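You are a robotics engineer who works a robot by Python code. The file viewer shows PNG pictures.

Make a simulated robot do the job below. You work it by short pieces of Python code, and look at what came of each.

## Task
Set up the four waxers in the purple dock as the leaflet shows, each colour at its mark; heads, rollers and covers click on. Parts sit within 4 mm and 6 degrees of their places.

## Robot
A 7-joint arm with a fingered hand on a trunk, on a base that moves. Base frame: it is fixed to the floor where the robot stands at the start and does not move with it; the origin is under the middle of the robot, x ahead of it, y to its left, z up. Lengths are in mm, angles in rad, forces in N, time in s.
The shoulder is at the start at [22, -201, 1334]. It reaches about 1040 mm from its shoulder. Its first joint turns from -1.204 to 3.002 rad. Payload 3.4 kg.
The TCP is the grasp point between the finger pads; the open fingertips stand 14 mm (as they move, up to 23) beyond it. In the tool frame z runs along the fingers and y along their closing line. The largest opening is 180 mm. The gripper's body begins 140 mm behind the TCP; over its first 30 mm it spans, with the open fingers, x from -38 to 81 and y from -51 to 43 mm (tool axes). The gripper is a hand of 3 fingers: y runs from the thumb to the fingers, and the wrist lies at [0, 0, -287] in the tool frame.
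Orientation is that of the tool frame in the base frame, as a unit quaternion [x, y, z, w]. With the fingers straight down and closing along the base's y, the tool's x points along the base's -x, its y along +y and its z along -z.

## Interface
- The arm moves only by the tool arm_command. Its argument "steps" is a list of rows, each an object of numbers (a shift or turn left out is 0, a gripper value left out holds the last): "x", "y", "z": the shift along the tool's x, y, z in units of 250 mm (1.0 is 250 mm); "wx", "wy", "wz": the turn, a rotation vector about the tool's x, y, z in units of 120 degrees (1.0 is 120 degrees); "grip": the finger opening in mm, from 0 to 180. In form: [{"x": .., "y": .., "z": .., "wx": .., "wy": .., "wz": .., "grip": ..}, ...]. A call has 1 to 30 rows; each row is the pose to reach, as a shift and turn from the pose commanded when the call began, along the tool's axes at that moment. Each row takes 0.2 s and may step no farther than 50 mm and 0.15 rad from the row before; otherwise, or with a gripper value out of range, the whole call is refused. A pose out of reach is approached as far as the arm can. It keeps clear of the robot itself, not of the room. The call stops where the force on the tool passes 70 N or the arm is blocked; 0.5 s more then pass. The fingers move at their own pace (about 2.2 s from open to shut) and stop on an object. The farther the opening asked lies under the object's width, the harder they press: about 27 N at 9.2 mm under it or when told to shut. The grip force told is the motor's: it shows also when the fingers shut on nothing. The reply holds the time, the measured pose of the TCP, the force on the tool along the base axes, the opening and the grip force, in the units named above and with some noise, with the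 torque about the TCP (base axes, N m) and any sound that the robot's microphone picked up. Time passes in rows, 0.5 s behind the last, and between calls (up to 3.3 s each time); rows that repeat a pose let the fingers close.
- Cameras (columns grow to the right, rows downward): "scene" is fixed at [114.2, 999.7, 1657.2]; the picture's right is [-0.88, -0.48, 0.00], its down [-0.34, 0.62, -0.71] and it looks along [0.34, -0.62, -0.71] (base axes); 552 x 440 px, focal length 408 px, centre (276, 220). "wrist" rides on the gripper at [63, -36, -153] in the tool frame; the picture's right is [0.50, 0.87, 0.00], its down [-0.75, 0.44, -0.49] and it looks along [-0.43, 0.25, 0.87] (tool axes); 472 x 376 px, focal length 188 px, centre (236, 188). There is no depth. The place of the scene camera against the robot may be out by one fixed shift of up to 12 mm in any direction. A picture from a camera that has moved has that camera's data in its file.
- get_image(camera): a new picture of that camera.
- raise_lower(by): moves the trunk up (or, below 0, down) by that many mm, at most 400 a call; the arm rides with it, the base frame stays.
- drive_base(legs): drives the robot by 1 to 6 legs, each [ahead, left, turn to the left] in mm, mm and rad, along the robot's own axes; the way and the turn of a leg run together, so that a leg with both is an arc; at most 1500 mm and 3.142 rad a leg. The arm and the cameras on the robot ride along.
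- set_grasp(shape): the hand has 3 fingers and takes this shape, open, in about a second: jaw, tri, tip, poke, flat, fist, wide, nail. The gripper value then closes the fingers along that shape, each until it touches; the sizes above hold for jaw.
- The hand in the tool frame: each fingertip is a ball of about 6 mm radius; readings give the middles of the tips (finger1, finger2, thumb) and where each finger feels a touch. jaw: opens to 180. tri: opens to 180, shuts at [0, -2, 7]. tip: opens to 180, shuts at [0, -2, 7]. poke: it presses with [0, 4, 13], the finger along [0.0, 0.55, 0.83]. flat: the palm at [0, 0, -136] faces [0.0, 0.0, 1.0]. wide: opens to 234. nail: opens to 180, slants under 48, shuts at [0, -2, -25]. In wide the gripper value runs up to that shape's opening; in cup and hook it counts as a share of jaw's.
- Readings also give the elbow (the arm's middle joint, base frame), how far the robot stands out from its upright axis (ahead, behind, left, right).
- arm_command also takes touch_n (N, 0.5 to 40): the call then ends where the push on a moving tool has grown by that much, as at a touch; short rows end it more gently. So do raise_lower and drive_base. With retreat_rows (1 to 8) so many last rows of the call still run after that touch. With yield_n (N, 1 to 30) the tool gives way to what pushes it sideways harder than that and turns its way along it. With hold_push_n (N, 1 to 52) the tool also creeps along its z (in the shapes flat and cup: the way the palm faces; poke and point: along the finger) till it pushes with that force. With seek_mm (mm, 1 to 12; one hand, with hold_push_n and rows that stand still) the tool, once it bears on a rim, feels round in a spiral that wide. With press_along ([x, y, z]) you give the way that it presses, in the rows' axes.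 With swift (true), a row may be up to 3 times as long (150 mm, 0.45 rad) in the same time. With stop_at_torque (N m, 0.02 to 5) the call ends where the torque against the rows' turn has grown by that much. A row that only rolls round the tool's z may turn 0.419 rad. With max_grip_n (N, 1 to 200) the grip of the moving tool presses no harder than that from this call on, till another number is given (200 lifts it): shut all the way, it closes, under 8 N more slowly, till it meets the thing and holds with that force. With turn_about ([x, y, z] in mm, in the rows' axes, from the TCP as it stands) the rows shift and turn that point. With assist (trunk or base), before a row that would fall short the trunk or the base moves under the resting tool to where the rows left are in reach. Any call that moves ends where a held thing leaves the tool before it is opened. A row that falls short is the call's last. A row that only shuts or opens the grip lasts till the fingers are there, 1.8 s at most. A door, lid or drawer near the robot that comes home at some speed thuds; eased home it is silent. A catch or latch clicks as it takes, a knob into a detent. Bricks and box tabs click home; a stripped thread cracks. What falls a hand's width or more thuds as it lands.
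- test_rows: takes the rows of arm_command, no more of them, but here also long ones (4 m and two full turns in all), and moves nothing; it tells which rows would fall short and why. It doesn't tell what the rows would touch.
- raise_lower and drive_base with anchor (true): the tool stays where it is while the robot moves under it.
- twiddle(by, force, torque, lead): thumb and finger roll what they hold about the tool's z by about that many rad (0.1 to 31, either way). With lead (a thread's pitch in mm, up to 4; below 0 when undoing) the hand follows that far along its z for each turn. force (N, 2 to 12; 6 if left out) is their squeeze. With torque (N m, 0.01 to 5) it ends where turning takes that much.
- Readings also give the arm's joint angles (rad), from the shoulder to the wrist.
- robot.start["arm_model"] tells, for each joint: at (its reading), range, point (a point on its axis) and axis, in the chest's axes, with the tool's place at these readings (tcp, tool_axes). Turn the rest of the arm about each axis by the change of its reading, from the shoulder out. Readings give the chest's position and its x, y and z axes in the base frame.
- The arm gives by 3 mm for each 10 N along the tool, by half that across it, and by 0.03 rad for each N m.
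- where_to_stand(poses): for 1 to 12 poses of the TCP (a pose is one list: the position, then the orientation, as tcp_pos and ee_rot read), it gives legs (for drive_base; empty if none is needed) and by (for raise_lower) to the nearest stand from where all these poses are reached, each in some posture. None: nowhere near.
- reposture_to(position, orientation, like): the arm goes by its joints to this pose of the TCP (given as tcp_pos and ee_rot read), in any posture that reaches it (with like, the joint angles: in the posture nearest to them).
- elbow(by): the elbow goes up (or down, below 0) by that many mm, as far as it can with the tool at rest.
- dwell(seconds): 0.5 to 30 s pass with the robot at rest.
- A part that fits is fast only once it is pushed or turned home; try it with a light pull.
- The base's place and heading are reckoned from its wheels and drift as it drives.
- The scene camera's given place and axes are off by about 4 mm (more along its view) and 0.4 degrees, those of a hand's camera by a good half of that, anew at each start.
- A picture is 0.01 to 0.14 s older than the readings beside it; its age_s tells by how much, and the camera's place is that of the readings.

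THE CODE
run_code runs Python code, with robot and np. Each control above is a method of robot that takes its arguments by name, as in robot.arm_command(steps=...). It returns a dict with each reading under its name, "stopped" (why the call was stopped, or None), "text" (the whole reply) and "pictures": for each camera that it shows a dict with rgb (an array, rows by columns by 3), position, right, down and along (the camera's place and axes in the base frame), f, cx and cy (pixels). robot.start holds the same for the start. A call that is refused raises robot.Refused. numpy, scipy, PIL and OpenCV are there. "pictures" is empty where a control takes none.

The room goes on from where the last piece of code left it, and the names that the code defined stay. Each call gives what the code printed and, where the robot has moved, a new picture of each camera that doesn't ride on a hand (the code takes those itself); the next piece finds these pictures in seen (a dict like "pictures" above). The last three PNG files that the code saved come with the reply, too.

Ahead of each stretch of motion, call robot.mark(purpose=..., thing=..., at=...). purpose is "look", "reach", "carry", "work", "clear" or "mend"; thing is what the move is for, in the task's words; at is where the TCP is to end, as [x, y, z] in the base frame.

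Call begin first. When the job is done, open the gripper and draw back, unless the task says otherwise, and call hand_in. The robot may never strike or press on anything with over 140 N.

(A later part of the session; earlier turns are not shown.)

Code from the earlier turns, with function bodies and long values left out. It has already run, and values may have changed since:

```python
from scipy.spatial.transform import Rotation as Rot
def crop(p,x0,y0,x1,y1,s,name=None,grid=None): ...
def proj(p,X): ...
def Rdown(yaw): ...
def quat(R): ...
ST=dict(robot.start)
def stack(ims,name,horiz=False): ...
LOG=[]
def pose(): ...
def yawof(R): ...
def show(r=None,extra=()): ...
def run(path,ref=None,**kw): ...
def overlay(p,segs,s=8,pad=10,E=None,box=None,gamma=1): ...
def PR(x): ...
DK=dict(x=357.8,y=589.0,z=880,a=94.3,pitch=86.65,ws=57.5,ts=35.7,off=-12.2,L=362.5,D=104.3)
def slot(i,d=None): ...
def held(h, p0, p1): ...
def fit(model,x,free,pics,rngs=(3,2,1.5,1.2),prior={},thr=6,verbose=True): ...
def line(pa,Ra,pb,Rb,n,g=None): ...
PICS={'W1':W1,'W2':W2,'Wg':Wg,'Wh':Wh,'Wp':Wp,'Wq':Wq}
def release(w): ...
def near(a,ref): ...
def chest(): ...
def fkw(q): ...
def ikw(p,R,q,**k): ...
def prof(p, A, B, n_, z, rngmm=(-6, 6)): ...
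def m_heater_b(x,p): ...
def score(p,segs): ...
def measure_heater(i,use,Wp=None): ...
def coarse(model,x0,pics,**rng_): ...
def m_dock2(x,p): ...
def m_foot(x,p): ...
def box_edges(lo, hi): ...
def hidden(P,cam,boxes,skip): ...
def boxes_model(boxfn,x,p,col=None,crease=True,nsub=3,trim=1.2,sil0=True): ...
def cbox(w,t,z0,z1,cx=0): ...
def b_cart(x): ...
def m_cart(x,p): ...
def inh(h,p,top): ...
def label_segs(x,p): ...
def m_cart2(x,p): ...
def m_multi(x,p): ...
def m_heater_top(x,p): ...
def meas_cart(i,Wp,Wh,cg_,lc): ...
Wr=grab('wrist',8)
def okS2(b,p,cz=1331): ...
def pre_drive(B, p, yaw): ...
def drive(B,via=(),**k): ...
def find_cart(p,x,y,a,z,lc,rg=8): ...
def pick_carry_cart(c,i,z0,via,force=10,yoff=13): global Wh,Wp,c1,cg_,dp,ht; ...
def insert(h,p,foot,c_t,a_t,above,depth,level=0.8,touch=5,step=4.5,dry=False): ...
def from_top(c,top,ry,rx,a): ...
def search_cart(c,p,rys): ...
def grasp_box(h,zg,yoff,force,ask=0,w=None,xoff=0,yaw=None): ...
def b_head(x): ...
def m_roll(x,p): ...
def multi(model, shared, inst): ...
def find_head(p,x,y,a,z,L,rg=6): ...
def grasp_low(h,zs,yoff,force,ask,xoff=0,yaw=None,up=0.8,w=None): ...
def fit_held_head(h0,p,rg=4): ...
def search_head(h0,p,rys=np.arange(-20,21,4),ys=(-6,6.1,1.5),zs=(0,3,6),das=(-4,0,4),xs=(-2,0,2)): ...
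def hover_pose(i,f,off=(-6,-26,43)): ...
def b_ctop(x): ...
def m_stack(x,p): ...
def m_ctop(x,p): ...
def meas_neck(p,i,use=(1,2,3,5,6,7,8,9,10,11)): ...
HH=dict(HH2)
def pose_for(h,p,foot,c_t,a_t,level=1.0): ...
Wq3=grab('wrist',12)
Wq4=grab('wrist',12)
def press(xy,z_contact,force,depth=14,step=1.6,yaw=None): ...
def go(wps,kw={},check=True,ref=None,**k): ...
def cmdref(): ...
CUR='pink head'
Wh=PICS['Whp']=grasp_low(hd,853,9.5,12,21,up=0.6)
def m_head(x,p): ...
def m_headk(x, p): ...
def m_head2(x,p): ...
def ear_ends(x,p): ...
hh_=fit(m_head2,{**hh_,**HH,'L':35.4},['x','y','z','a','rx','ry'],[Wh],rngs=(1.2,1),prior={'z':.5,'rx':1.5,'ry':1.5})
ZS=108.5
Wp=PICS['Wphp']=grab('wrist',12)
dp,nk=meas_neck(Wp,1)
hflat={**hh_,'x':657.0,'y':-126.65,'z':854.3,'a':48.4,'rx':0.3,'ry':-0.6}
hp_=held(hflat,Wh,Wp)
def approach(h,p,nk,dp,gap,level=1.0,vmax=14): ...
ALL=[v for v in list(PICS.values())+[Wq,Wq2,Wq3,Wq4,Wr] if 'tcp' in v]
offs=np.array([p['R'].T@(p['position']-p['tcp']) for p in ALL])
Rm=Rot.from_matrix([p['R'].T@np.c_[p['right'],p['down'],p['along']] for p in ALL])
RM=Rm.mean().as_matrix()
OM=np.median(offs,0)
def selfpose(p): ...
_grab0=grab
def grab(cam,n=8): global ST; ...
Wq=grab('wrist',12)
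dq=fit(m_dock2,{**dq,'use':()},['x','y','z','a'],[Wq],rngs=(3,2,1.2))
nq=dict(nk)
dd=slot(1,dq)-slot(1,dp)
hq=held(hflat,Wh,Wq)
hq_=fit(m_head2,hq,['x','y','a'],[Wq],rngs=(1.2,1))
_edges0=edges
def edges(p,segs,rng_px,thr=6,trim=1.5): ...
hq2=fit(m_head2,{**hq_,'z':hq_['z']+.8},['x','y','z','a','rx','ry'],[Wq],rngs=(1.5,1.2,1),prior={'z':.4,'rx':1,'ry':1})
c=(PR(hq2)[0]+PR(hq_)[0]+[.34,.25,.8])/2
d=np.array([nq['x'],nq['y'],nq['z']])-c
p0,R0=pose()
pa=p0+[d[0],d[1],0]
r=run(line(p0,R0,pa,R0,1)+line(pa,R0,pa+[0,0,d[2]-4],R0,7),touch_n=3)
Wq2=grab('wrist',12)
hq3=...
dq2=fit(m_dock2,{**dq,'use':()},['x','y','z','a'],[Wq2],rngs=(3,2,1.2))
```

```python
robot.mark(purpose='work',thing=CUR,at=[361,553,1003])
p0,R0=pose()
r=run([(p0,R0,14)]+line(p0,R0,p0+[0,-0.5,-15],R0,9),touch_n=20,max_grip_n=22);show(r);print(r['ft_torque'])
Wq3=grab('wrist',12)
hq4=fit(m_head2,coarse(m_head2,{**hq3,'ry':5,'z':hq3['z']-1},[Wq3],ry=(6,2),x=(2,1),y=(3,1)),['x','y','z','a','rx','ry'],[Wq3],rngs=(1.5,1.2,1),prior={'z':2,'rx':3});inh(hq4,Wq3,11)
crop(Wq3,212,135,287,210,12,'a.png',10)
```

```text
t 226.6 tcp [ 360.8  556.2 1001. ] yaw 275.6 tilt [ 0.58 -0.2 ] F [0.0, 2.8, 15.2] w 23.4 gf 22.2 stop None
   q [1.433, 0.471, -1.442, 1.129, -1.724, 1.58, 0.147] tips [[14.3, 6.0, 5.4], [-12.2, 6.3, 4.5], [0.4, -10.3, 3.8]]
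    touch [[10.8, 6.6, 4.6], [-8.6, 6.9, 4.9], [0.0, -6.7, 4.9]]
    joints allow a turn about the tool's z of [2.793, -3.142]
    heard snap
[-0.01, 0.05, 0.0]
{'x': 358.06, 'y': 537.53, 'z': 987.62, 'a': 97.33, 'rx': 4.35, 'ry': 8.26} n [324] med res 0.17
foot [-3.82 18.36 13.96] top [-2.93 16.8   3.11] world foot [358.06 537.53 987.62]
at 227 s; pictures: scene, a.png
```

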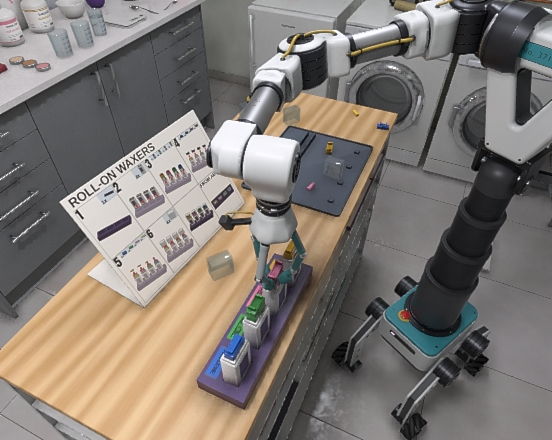

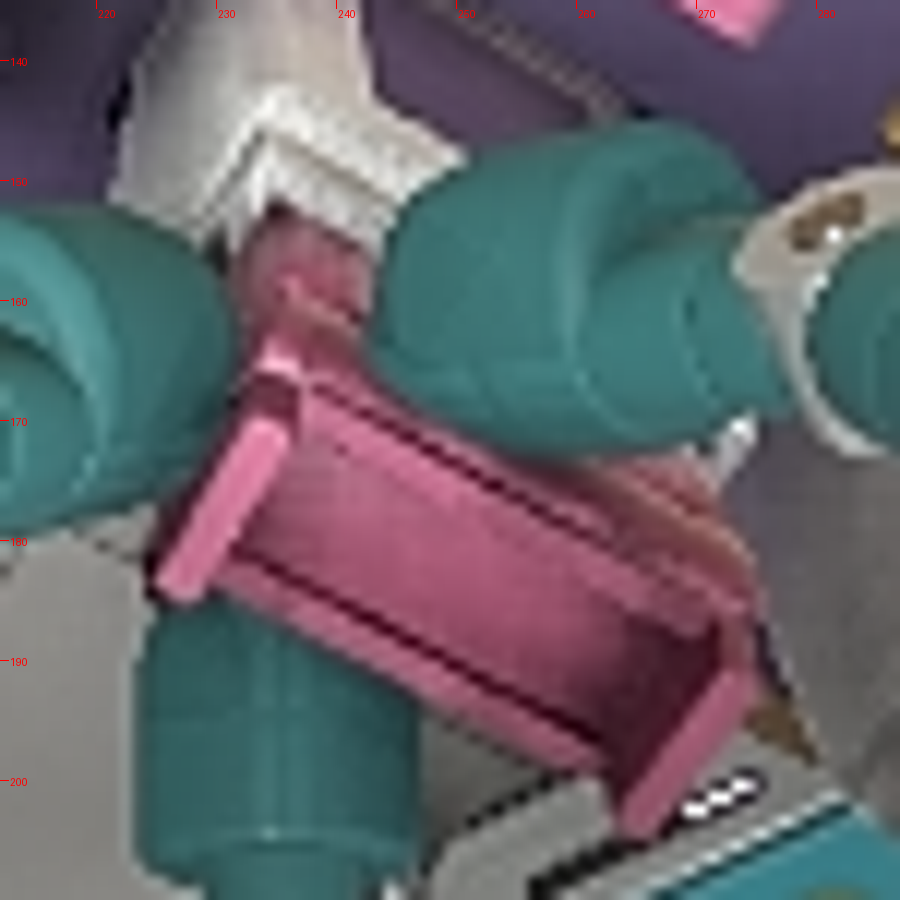

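```python
ref=cmdref();p0,R0=pose()
pa=p0+[0,-1.5,8.5]
r=run(line(ref[0],R0,pa,R0,4,18)+[(pa,R0,18)]*2,ref=ref,max_grip_n=12);show(r)
Wq4=grab('wrist',12);Sq=grab('scene',10)
hq5=fit(m_head2,coarse(m_head2,{**held(hq3,Wq2,Wq4),'ry':3,'rx':0},[Wq4],ry=(6,2),x=(2,1),y=(4,1),z=(2,2)),['x','y','z','a','rx','ry'],[Wq4],rngs=(1.5,1.2,1),prior={'z':2,'rx':3});inh(hq5,Wq4,11)
stack([crop(Wq4,212,135,287,210,12,None,10),crop(Sq,245,250,300,310,14,None,10)],'a.png',True)
```

```text
t 228.3 tcp [ 361.2  553.2 1007.5] yaw 275.7 tilt [ 0.59 -0.31] F [-0.7, -0.4, -0.4] w 19.7 gf 9.9 stop None
   q [1.443, 0.478, -1.44, 1.147, -1.721, 1.593, 0.157] tips [[14.5, 7.7, 5.7], [-12.8, 8.4, 6.5], [-0.2, -11.6, 5.8]]
    mean force [-0.11, 0.47, -1.57]
    touch [[10.0, 8.3, 6.7], [-10.5, 7.5, 6.7], [0.9, -7.0, 6.2]]
    joints allow a turn about the tool's z of [2.793, -3.142]
{'x': 358.67, 'y': 535.64, 'z': 991.82, 'a': 96.95, 'rx': 3.75, 'ry': 4.82} n [306] med res 0.16
foot [-3.88 17.91 17.05] top [-3.07 17.05  6.12] world foot [358.67 535.64 991.82]
at 228 s; pictures: scene, a.png
```

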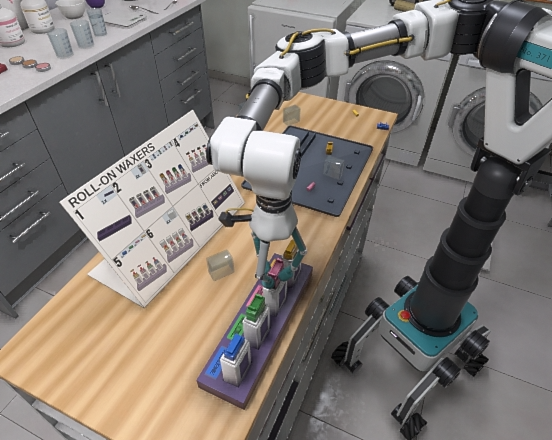

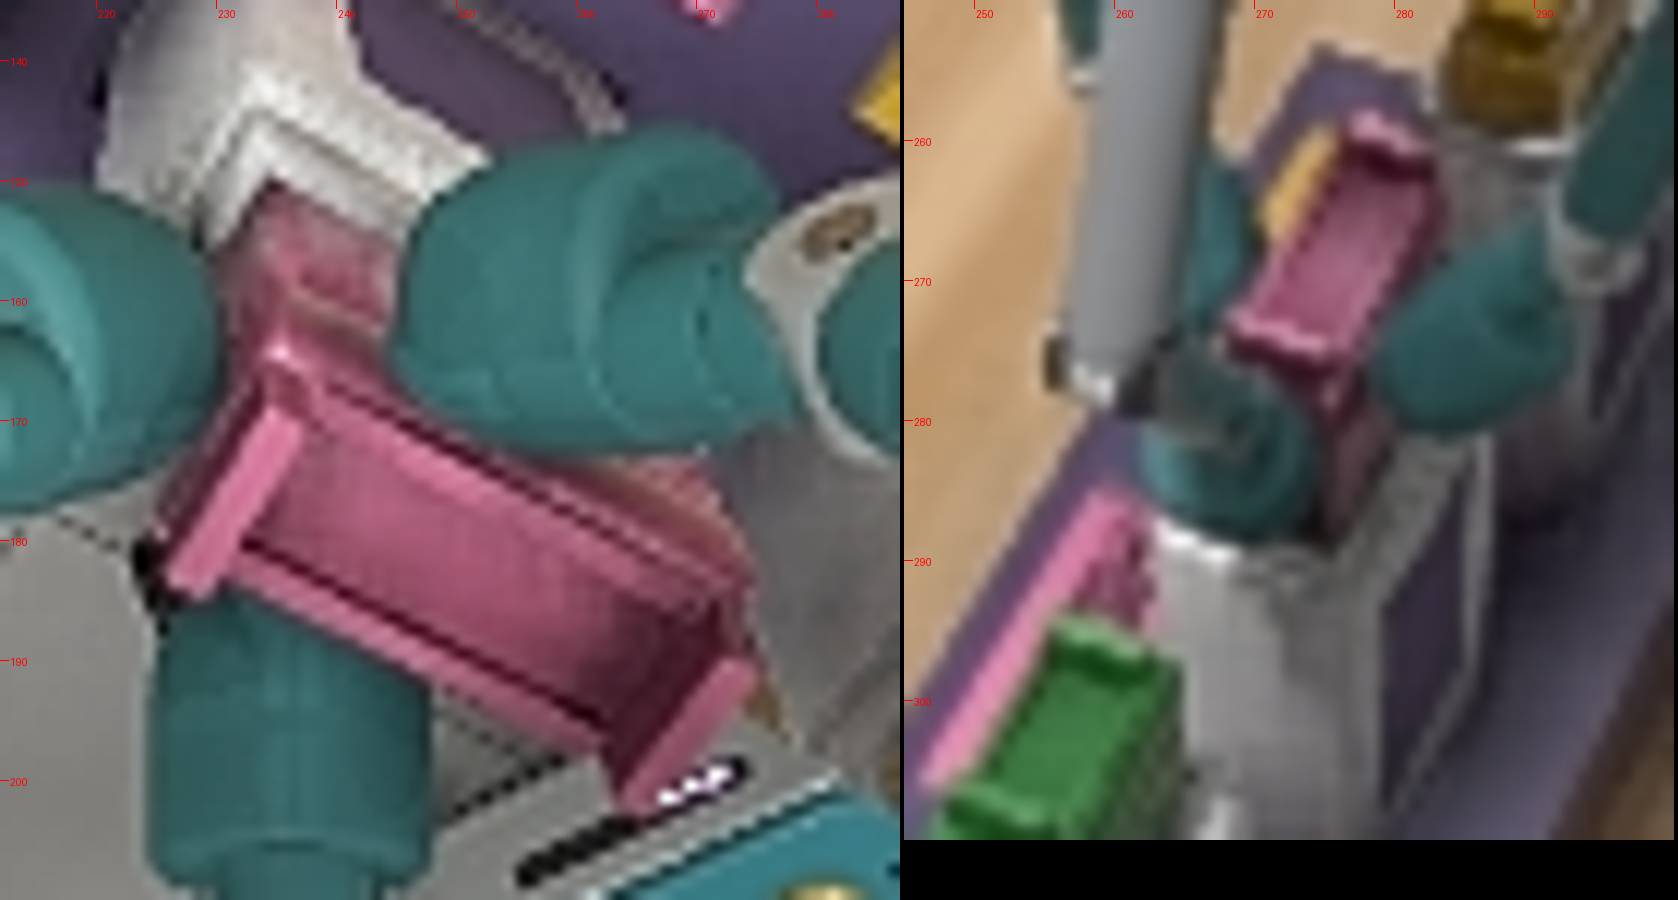

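```python
import inspect
names=['pose','show','Rdown','ydir','near','yawof','row','line','run','go','hold','release','cmdref','press','drive','pre_drive','legs_to','basex','okS2','grab','crop','ortho','stack','overlay','onz','tri','proj','moved','fit','coarse','score','held','inh','rect','cbox','boxes_model','multi','slot','m_dock2','m_stack','meas_neck','m_head','m_head2','find_head','fit_held_head','grasp_low','grasp_box','hover_pose','pose_for','approach','insert','m_roll','Sc']
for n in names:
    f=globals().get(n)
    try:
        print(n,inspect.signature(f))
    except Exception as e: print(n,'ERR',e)
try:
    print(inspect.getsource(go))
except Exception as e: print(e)
print(ST.keys())
print(pose())
print(list(PICS.keys()))
```

```text
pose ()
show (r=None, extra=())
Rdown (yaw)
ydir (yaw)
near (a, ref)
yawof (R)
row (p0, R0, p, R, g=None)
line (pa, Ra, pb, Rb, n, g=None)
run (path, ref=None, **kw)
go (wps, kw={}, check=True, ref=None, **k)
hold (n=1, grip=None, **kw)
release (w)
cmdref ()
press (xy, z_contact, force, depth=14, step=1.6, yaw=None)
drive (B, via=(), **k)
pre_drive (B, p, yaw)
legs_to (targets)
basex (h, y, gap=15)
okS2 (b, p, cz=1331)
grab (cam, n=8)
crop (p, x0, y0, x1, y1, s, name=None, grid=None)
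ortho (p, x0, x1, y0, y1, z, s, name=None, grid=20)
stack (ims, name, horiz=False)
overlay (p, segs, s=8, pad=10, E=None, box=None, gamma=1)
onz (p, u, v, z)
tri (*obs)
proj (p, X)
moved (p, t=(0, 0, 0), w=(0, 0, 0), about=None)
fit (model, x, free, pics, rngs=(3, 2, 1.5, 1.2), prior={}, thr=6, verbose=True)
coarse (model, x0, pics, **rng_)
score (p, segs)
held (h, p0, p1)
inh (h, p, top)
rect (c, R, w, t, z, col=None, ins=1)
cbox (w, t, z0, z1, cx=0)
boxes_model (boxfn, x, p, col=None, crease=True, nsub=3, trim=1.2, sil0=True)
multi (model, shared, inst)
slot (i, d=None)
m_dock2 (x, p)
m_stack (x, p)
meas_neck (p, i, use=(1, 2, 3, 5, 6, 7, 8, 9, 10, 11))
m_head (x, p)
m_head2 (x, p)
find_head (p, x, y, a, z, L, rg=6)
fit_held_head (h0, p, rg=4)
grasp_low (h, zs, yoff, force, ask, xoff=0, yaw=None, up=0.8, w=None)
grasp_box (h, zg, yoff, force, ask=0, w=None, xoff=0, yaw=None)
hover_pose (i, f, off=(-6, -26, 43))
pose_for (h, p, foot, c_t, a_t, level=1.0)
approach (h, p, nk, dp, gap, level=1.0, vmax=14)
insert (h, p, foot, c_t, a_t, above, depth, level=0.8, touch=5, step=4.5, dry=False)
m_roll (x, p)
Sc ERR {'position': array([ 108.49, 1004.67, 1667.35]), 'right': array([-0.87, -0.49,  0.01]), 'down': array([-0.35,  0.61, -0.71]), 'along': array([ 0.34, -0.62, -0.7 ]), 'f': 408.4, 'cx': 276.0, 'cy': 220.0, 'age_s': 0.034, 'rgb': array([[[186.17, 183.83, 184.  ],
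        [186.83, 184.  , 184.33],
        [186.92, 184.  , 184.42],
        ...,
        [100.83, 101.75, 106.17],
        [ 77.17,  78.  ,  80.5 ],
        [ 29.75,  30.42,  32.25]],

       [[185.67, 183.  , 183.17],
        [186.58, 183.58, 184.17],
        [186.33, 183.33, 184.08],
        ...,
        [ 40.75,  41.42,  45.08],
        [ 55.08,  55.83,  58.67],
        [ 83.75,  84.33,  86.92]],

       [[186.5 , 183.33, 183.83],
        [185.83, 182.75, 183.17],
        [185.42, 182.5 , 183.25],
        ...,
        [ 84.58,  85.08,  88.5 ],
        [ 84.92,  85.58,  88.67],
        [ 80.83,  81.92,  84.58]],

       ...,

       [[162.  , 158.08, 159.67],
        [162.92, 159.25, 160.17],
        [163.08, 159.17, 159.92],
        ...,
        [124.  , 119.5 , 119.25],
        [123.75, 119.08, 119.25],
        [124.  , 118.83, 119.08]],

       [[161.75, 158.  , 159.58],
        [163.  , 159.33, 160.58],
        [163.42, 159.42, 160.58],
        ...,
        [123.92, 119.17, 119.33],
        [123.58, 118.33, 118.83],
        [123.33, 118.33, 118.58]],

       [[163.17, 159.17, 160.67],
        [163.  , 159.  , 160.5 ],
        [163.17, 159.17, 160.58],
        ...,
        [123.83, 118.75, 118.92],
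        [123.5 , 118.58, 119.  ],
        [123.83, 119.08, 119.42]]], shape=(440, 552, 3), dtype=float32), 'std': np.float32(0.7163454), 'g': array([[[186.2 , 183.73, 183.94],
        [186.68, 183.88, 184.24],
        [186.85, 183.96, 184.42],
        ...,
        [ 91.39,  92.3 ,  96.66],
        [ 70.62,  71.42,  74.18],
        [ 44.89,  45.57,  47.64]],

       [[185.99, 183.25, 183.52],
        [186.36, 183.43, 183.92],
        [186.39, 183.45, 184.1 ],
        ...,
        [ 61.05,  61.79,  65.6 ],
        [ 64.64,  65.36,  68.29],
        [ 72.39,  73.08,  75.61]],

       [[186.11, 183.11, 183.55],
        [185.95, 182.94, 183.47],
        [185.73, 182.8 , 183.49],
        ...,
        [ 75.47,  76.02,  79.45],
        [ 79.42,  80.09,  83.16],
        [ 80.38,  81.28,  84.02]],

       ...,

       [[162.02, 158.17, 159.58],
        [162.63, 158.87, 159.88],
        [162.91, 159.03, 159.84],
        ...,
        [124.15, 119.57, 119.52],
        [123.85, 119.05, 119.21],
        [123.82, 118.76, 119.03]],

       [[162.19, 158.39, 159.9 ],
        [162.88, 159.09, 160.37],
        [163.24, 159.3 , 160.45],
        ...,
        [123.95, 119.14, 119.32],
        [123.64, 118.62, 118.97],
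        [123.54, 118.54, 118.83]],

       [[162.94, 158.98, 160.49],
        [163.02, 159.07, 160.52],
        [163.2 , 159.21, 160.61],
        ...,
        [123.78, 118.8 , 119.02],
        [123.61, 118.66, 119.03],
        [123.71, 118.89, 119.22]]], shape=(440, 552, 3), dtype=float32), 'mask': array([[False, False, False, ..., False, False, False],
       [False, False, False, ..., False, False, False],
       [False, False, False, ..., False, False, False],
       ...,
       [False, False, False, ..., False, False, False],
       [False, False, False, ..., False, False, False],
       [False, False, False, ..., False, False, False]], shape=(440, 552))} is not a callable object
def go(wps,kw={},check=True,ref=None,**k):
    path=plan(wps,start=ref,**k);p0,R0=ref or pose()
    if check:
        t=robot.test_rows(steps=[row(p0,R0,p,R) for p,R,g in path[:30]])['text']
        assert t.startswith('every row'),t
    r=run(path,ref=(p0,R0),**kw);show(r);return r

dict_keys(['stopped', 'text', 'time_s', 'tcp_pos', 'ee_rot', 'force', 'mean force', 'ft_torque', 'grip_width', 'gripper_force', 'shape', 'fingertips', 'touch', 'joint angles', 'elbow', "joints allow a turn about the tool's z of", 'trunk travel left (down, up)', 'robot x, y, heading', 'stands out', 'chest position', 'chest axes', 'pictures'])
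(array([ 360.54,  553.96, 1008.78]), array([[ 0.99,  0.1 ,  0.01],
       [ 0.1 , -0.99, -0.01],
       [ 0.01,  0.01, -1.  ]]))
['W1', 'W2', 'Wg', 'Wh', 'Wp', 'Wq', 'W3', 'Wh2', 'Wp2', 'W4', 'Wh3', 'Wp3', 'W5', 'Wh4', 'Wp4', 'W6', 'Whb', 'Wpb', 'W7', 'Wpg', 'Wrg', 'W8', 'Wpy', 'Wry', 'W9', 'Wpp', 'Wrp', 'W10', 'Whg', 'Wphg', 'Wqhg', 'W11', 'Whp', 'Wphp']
at 228 s; pictures: none, as the robot has not moved
```

```python
p=grab('wrist',8); crop(p,0,0,472,376,2.5,'a.png',40)
s=grab('scene',4); crop(s,0,0,552,440,2,'b.png',40)
print(ST['text'])
```

```text
time_s: 228.3
tcp_pos: [361.2, 553.2, 1007.5]
ee_rot: [0.999, 0.05, 0.005, 0.003]
force: [-0.7, -0.4, -0.4]
mean force: [-0.11, 0.47, -1.57]
ft_torque: [0.01, 0.01, 0.0]
grip_width: 19.7
gripper_force: 9.9
shape: jaw
fingertips: [[14.5, 7.7, 5.7], [-12.8, 8.4, 6.5], [-0.2, -11.6, 5.8]]
touch: [[10.0, 8.3, 6.7], [-10.5, 7.5, 6.7], [0.9, -7.0, 6.2]]
joint angles: [1.443, 0.478, -1.44, 1.147, -1.721, 1.593, 0.157]
elbow: [473.9, 215.4, 1301.9]
joints allow a turn about the tool's z of: [2.793, -3.142]
trunk travel left (down, up): [-446.0, 96.0]
robot x, y, heading: [7.1, 4.1, 1.163]
stands out: [727.0, 285.0, 262.0, 431.0]
chest position: [12.7, 14.1, 1340.1]
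chest axes: [[0.3927, 0.9196, -0.009], [-0.9196, 0.3928, 0.0035], [0.0067, 0.0069, 1.0]]
at 228 s; pictures: a.png, b.png
```

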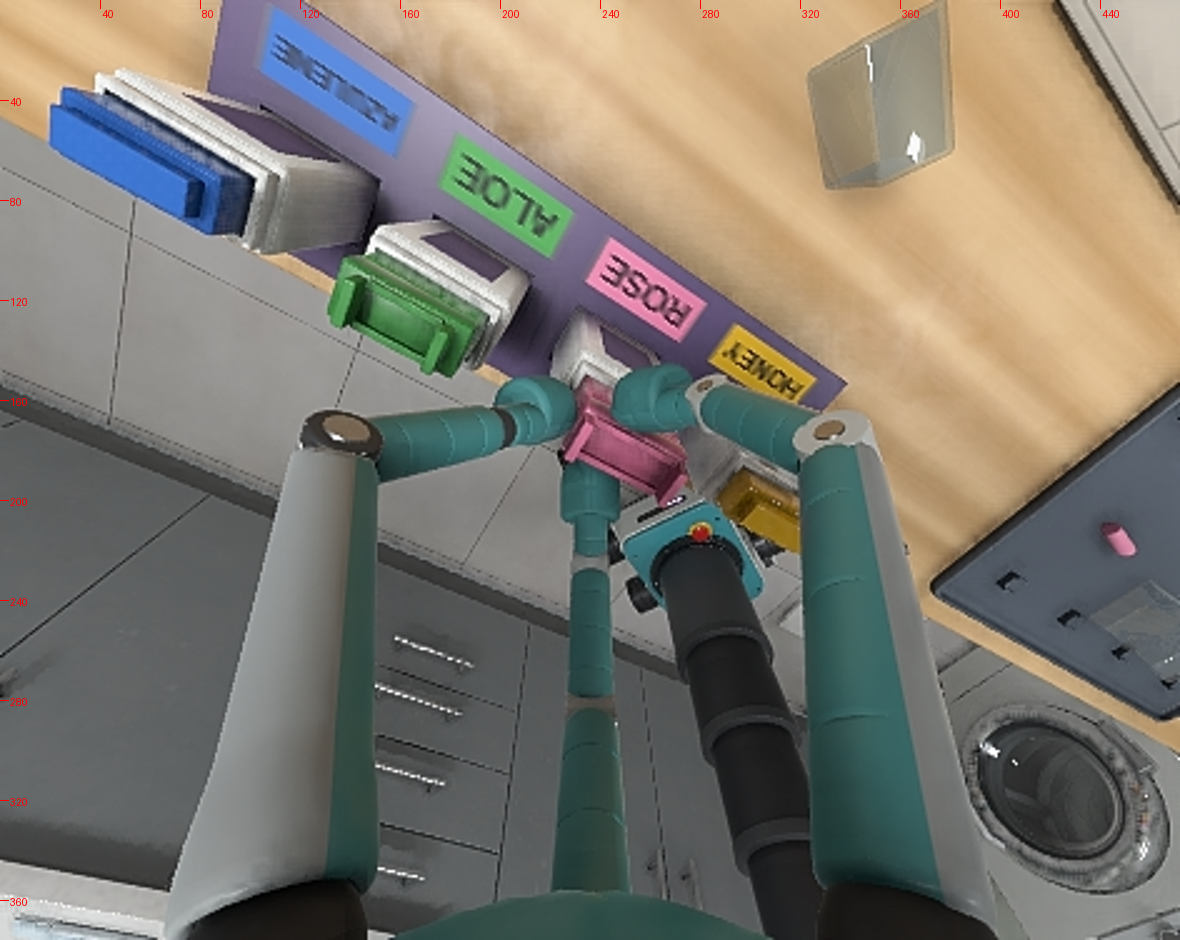

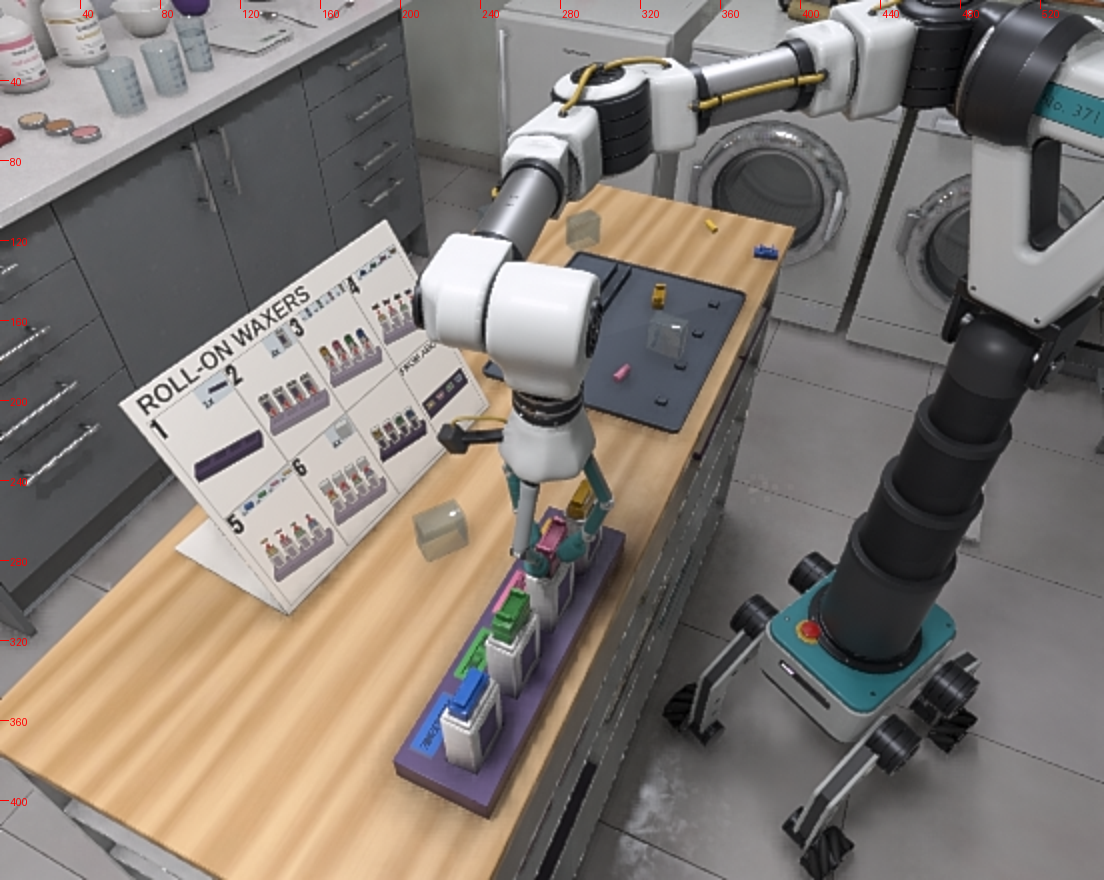

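```python
for l in LOG[-5:]: print(l['time_s'],l['tcp_pos'],l['force'],l['grip_width'],l['stopped'],l.get('heard'))
print(CUR)
p0,R0=pose()
robot.mark(purpose='work',thing='pink head',at=[float(v) for v in p0-[0,0,5]])
r=run(line(p0,R0,p0-[0,0,9],R0,4),touch_n=4);show(r)
release(34);show()
p0,R0=pose()
go([(p0+[0,0,22],274.4,12),(p0+[-6,-22,48],274.4)],vmax=22,acc=8,check=False)
W12=grab('wrist',12);PICS['W12']=W12
crop(W12,100,40,340,220,5,'a.png',20)
```

```text
220.7 [354.0, 526.4, 1041.6] [-0.6, -0.2, -1.4] 22.5 None None
222.2 [361.9, 551.7, 1015.6] [0.2, 0.0, 0.4] 22.6 None None
224.3 [361.4, 553.9, 1007.7] [0.2, -0.3, 0.6] 22.5 stopped in row 8: the force on the tool changed by as much as was asked; the commanded pose now lies on the row's line, as far along as the tool got None
226.6 [360.8, 556.2, 1001.0] [0.0, 2.8, 15.2] 23.4 None snap
228.3 [361.2, 553.2, 1007.5] [-0.7, -0.4, -0.4] 19.7 None None
pink head
t 229.9 tcp [ 361.   554.1 1003.7] yaw 275.7 tilt [ 0.59 -0.43] F [0.0, 0.8, 2.0] w 21.9 gf 9.7 stop stopped in row 4: the force on the tool changed by as much as was asked; the commanded pose now lies on the row's line, as far along as the tool got
   q [1.438, 0.476, -1.442, 1.141, -1.723, 1.588, 0.154] tips [[14.9, 6.2, 5.8], [-13.4, 6.0, 6.1], [-0.4, -12.2, 4.9]]
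    touch [[11.2, 6.0, 6.0], [-9.2, 5.9, 5.5], [0.1, -7.7, 5.3]]
    joints allow a turn about the tool's z of [2.793, -3.142]
    stopped in row 4 the force on the tool changed by as much as was asked; the commanded pose now lies on the row's line, as far along as the tool got
t 231.1 tcp [ 361.7  554.8 1002.9] yaw 275.7 tilt [ 0.59 -0.43] F [-0.1, 1.1, -0.3] w 35.4 gf 0.1 stop None
   q [1.436, 0.476, -1.442, 1.143, -1.723, 1.588, 0.155] tips [[19.7, 11.1, 7.5], [-19.8, 10.6, 6.9], [0.1, -22.5, 6.5]]
    mean force [0.06, 0.49, 0.97]
    joints allow a turn about the tool's z of [2.793, -3.142]
t 232.6 tcp [ 356.2  530.5 1052.5] yaw 274.7 tilt [-0.22 -0.12] F [0.6, -0.1, 0.7] w 35.7 gf 0.1 stop None
   q [1.487, 0.538, -1.412, 1.265, -1.679, 1.658, 0.232] tips [[19.7, 11.1, 7.5], [-19.8, 10.6, 6.9], [0.1, -22.5, 6.5]]
    joints allow a turn about the tool's z of [2.793, -3.142]
at 233 s; pictures: scene, a.png
```

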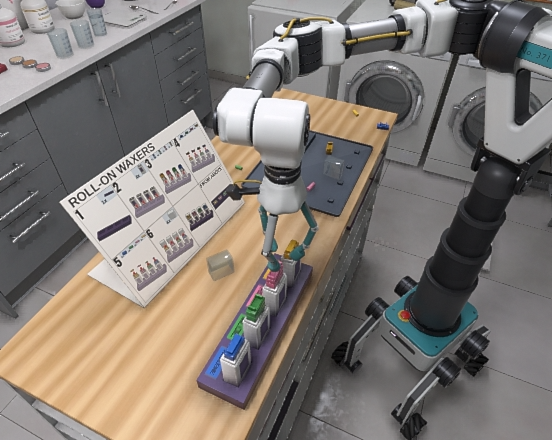

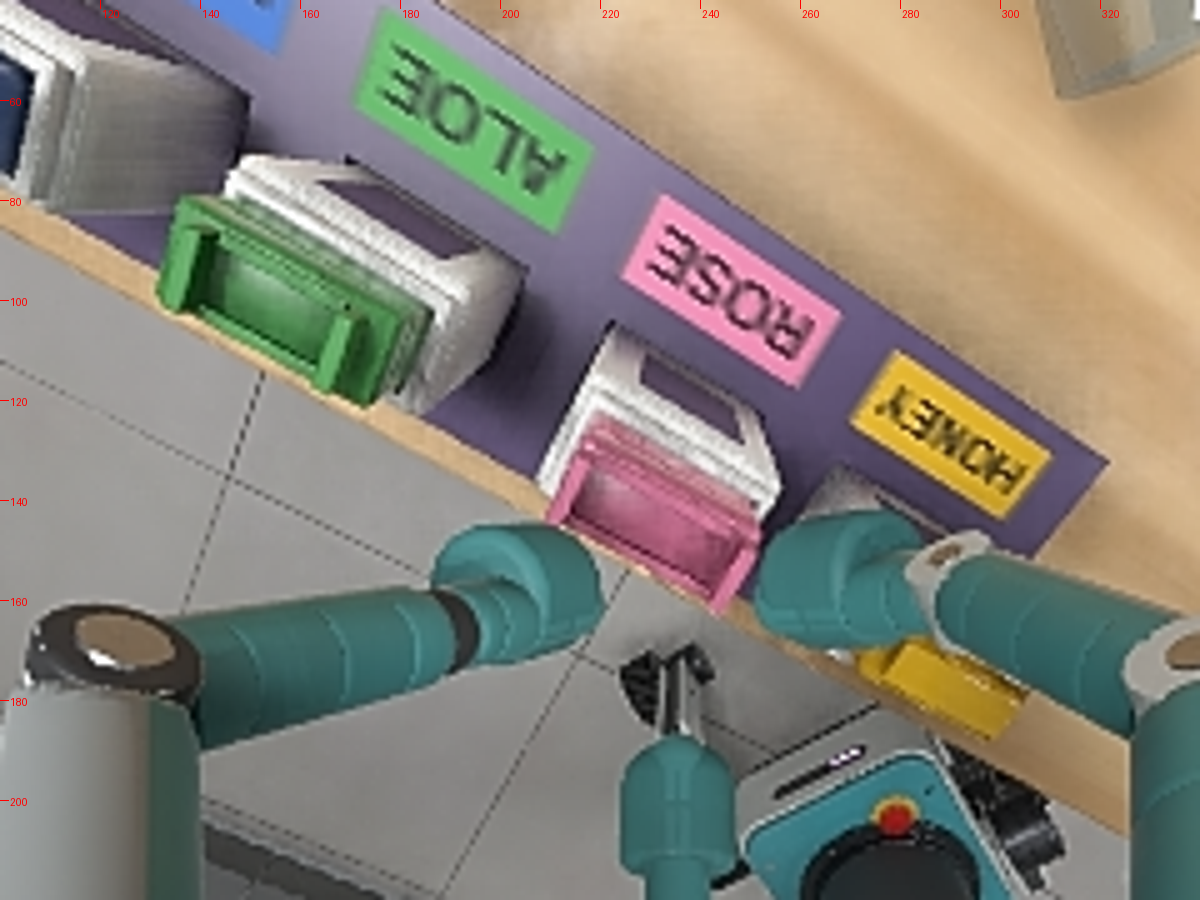

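```python
d=fit(m_dock2,{**DK,'use':()},['x','y','z','a'],[W12],rngs=(4,3,2,1.2))
ims=[]
for i,L in((1,35.5),(2,25.5)):
    s=slot(i,d);h0={**HH,'x':s[0],'y':s[1],'z':s[2]+ZS,'a':d['a'],'L':L,'rx':0,'ry':0}
    c=coarse(m_head2,h0,[W12],x=(2,.5),y=(2,.5))
    c=fit(m_head2,c,['x','y','z','a','ry'],[W12],rngs=(1.2,1),prior={'z':2,'ry':3})
    print('slot',s,s[2]+ZS)
    ims.append(overlay(W12,m_head2(c,W12),14,pad=12))
ims.append(crop(W12,195,105,275,175,14))
stack(ims[:2],'a.png');ims[2].save('b.png')
s=grab('scene',8);crop(s,230,240,310,340,10,'c.png',10)
```

```text
{'x': 357.71, 'y': 584.95, 'z': 883.09, 'a': 94.26} n [741] med res 0.11
{'x': 361.23, 'y': 542.42, 'z': 991.81, 'a': 94.49, 'ry': 0.03} n [326] med res 0.26
slot [360.93 541.75 883.09] 991.5890478614439
{'x': 354.08, 'y': 627.91, 'z': 988.32, 'a': 93.82, 'ry': -2.8} n [327] med res 0.25
slot [354.49 628.16 883.09] 991.5890478614439
at 233 s; pictures: a.png, b.png, c.png
```

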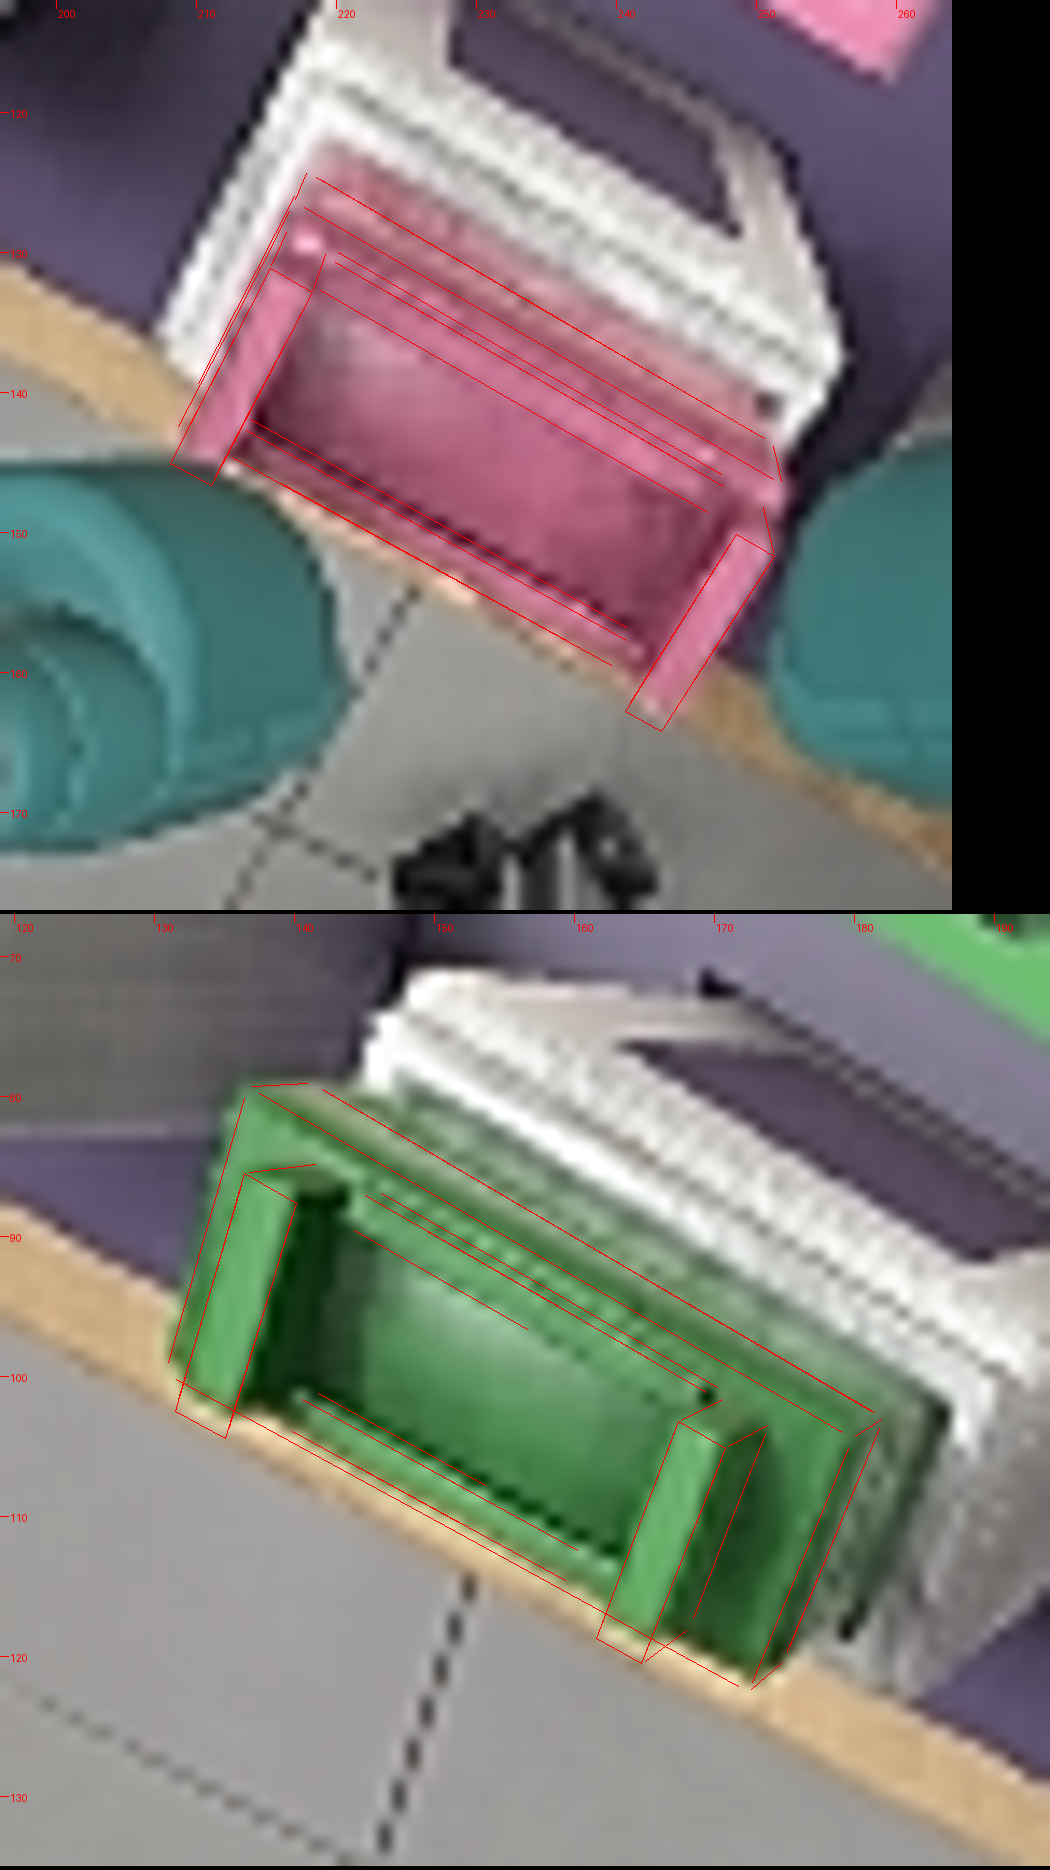

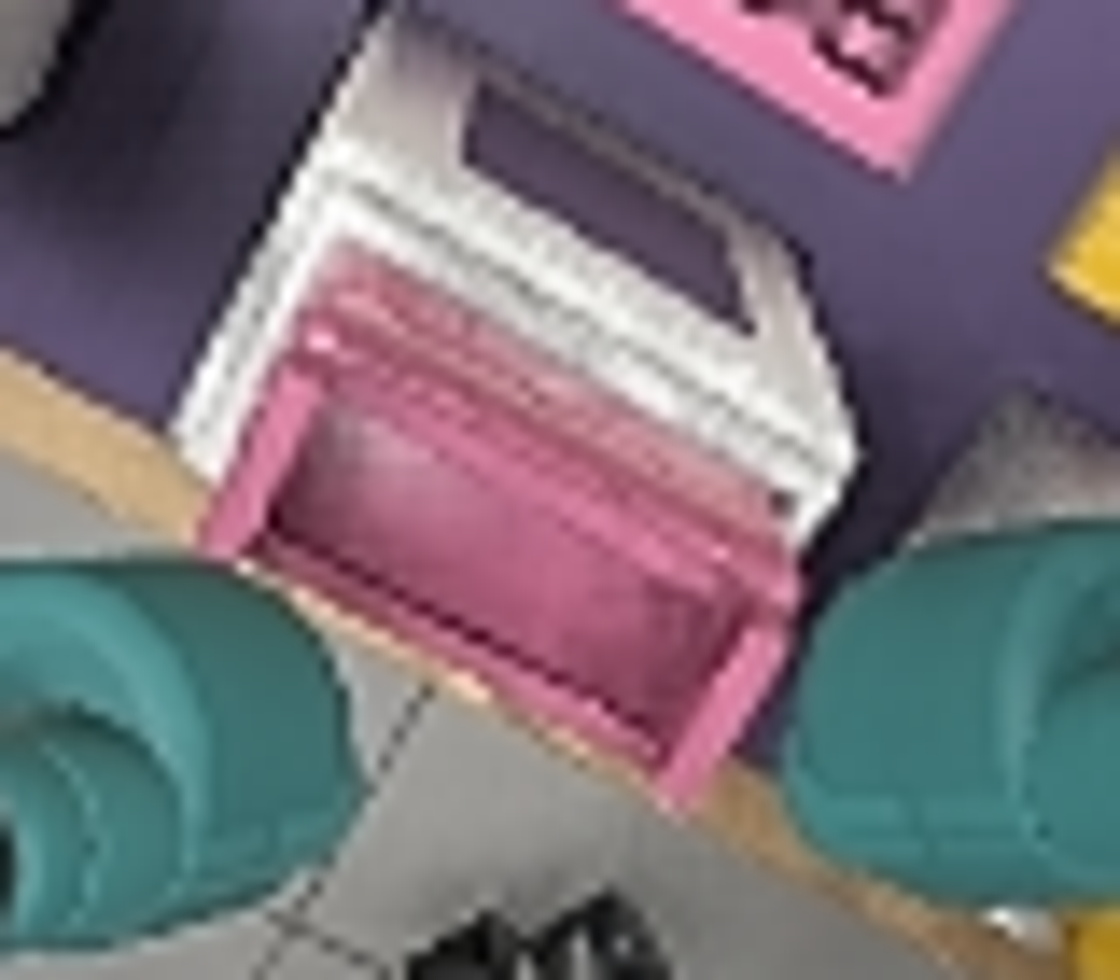

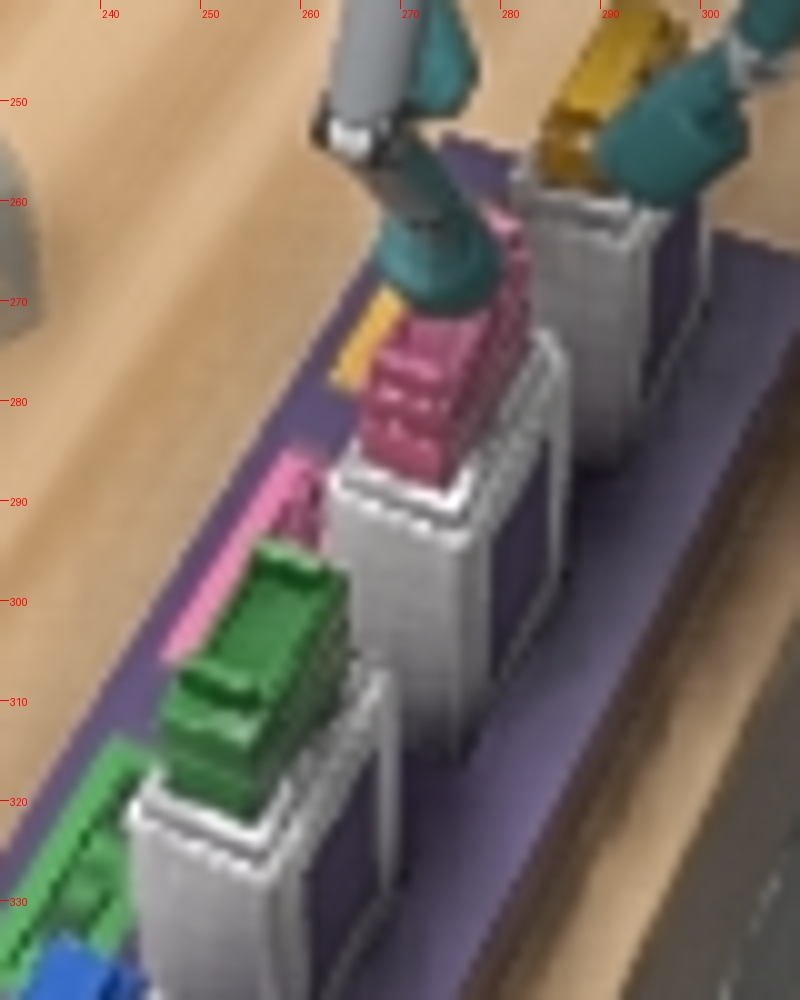

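```python
for l in LOG[-26:]: print(l['time_s'],l['tcp_pos'],'%.1f'%yawof(Rot.from_quat(l['ee_rot']).as_matrix()),l['force'],l['grip_width'],l['gripper_force'],l.get('heard'))
for k in ['W10','Whg','Wphg','Wqhg','W11','Whp','Wphp']: print(k,PICS[k]['tcp'],yawof(PICS[k]['R']))
stack([crop(PICS['W11'],0,0,472,376,2,None,40),crop(PICS['Whp'],0,0,472,376,2,None,40)],'a.png')
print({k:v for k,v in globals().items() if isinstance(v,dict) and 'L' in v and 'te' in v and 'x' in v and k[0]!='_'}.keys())
```

```text
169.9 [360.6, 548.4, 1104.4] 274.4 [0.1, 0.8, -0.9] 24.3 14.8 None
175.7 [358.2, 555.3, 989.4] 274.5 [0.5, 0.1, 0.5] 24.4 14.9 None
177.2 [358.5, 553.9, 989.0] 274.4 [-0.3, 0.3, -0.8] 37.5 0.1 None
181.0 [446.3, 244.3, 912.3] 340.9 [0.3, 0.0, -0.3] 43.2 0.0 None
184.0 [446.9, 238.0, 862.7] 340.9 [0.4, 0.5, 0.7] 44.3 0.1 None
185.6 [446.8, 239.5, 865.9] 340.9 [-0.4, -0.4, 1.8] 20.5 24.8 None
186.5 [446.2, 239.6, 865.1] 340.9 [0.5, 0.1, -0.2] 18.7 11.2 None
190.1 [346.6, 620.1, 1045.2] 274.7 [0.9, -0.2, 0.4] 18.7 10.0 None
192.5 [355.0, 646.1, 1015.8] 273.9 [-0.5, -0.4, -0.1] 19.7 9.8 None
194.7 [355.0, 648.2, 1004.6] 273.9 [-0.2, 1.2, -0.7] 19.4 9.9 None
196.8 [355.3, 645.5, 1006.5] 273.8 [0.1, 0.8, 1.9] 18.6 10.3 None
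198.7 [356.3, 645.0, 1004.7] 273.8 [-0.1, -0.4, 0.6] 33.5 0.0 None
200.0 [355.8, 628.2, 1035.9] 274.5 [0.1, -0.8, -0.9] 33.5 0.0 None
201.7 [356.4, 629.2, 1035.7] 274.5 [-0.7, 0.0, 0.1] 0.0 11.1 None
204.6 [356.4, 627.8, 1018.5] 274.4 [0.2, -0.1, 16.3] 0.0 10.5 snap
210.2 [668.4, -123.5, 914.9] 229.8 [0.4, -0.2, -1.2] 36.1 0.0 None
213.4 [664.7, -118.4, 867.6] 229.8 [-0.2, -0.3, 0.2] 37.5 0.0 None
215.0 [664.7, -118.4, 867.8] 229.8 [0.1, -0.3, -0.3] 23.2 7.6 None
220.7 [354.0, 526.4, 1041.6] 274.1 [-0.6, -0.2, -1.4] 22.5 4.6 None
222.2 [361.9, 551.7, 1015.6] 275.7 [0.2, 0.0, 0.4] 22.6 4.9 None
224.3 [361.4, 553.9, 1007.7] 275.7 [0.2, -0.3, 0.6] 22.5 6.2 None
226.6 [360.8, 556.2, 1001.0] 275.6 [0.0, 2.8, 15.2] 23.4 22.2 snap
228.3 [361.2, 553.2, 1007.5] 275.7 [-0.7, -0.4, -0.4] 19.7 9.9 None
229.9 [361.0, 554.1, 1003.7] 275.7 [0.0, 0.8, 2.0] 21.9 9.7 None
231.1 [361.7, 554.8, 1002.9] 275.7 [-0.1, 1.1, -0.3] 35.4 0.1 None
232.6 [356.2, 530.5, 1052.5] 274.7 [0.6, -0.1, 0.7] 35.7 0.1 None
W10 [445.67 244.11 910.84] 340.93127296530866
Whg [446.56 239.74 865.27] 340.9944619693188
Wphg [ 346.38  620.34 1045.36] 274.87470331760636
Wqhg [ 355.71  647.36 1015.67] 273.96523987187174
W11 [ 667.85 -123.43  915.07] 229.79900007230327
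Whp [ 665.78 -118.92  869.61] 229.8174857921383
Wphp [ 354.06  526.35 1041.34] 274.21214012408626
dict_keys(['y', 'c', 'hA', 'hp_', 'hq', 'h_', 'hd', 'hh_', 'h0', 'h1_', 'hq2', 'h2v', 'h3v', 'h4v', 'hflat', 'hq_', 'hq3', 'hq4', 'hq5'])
at 233 s; pictures: a.png
```

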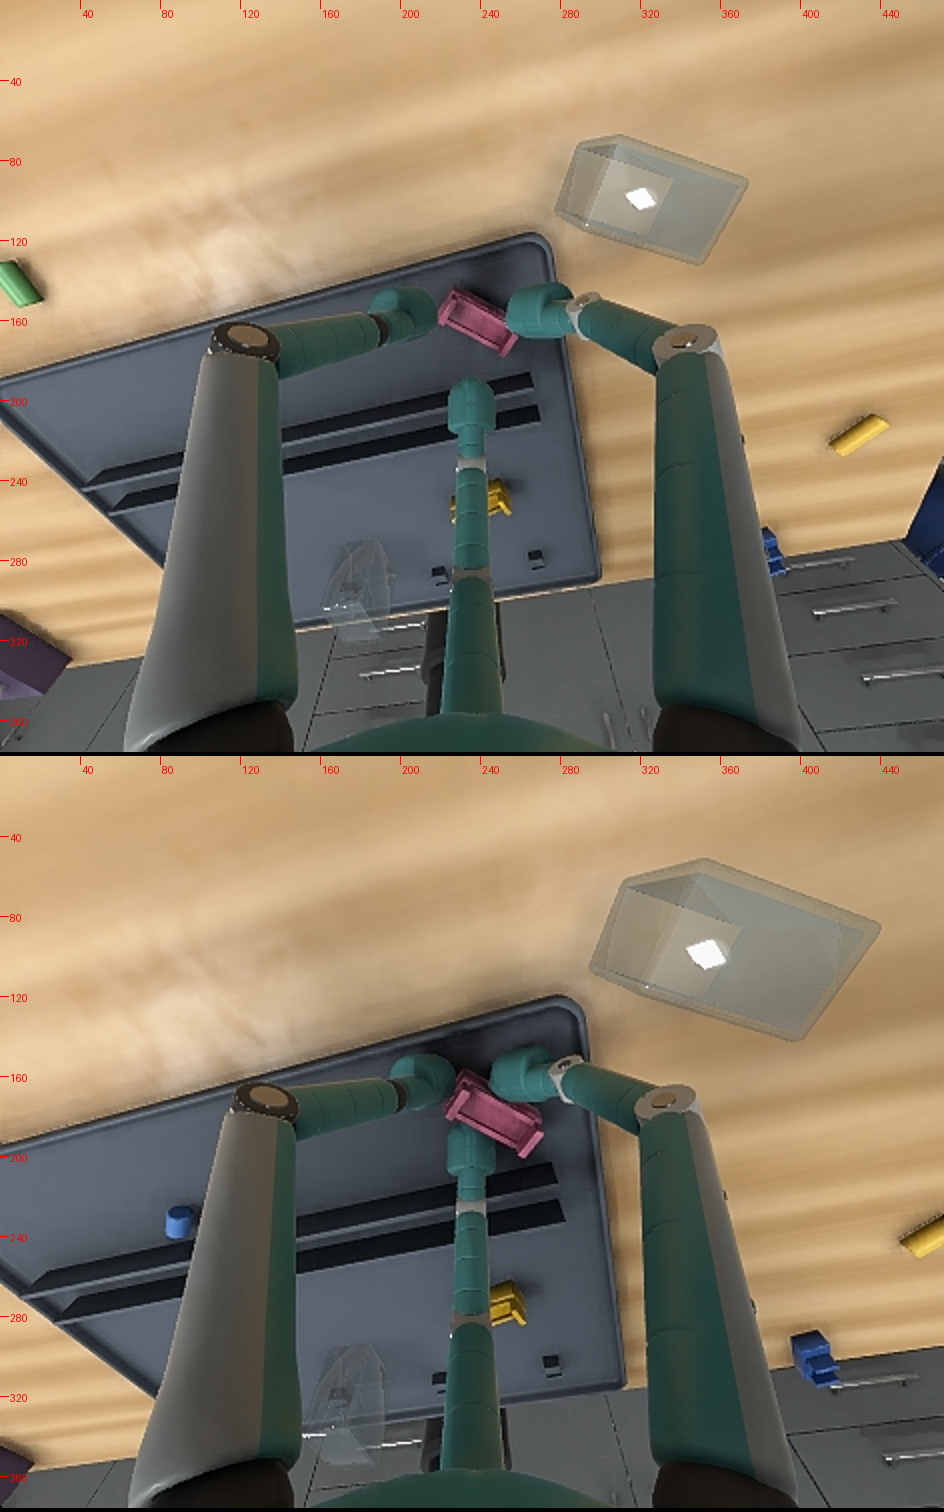

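```python
CUR='yellow head'
hy0=dict(x=512.5,y=-101.5,a=108.6);yaw=288.6
g=np.array([hy0['x'],hy0['y'],867.6])-Rdown(yaw)@[0,9.5,0]
robot.mark(purpose='reach',thing=CUR,at=[float(v) for v in g])
go([((400,380,1065),278,80),(g+[-8,30,120],yaw,70),(g+[0,0,47],yaw)],grip=37)
W13=grab('wrist',12);PICS['W13']=W13
hY=find_head(W13,512.5,-101.5,108.6,854.5,35.5)
crop(W13,0,0,472,376,2,'a.png',40)
```

```text
t 237.6 tcp [509.1 -91.2 916.8] yaw 288.6 tilt [ 0.39 -0.28] F [0.3, 0.3, 0.9] w 34.9 gf 0.0 stop None
   q [1.272, 2.276, -1.873, 2.211, -1.758, 1.026, -0.766] tips [[20.7, 12.0, 7.4], [-20.9, 11.8, 8.5], [0.6, -25.1, 7.8]]
    joints allow a turn about the tool's z of [4.014, -2.269]
{'x': 510.98, 'y': -103.17, 'a': 108.72} n [143] med res 0.26
at 238 s; pictures: scene, b.png, a.png
```

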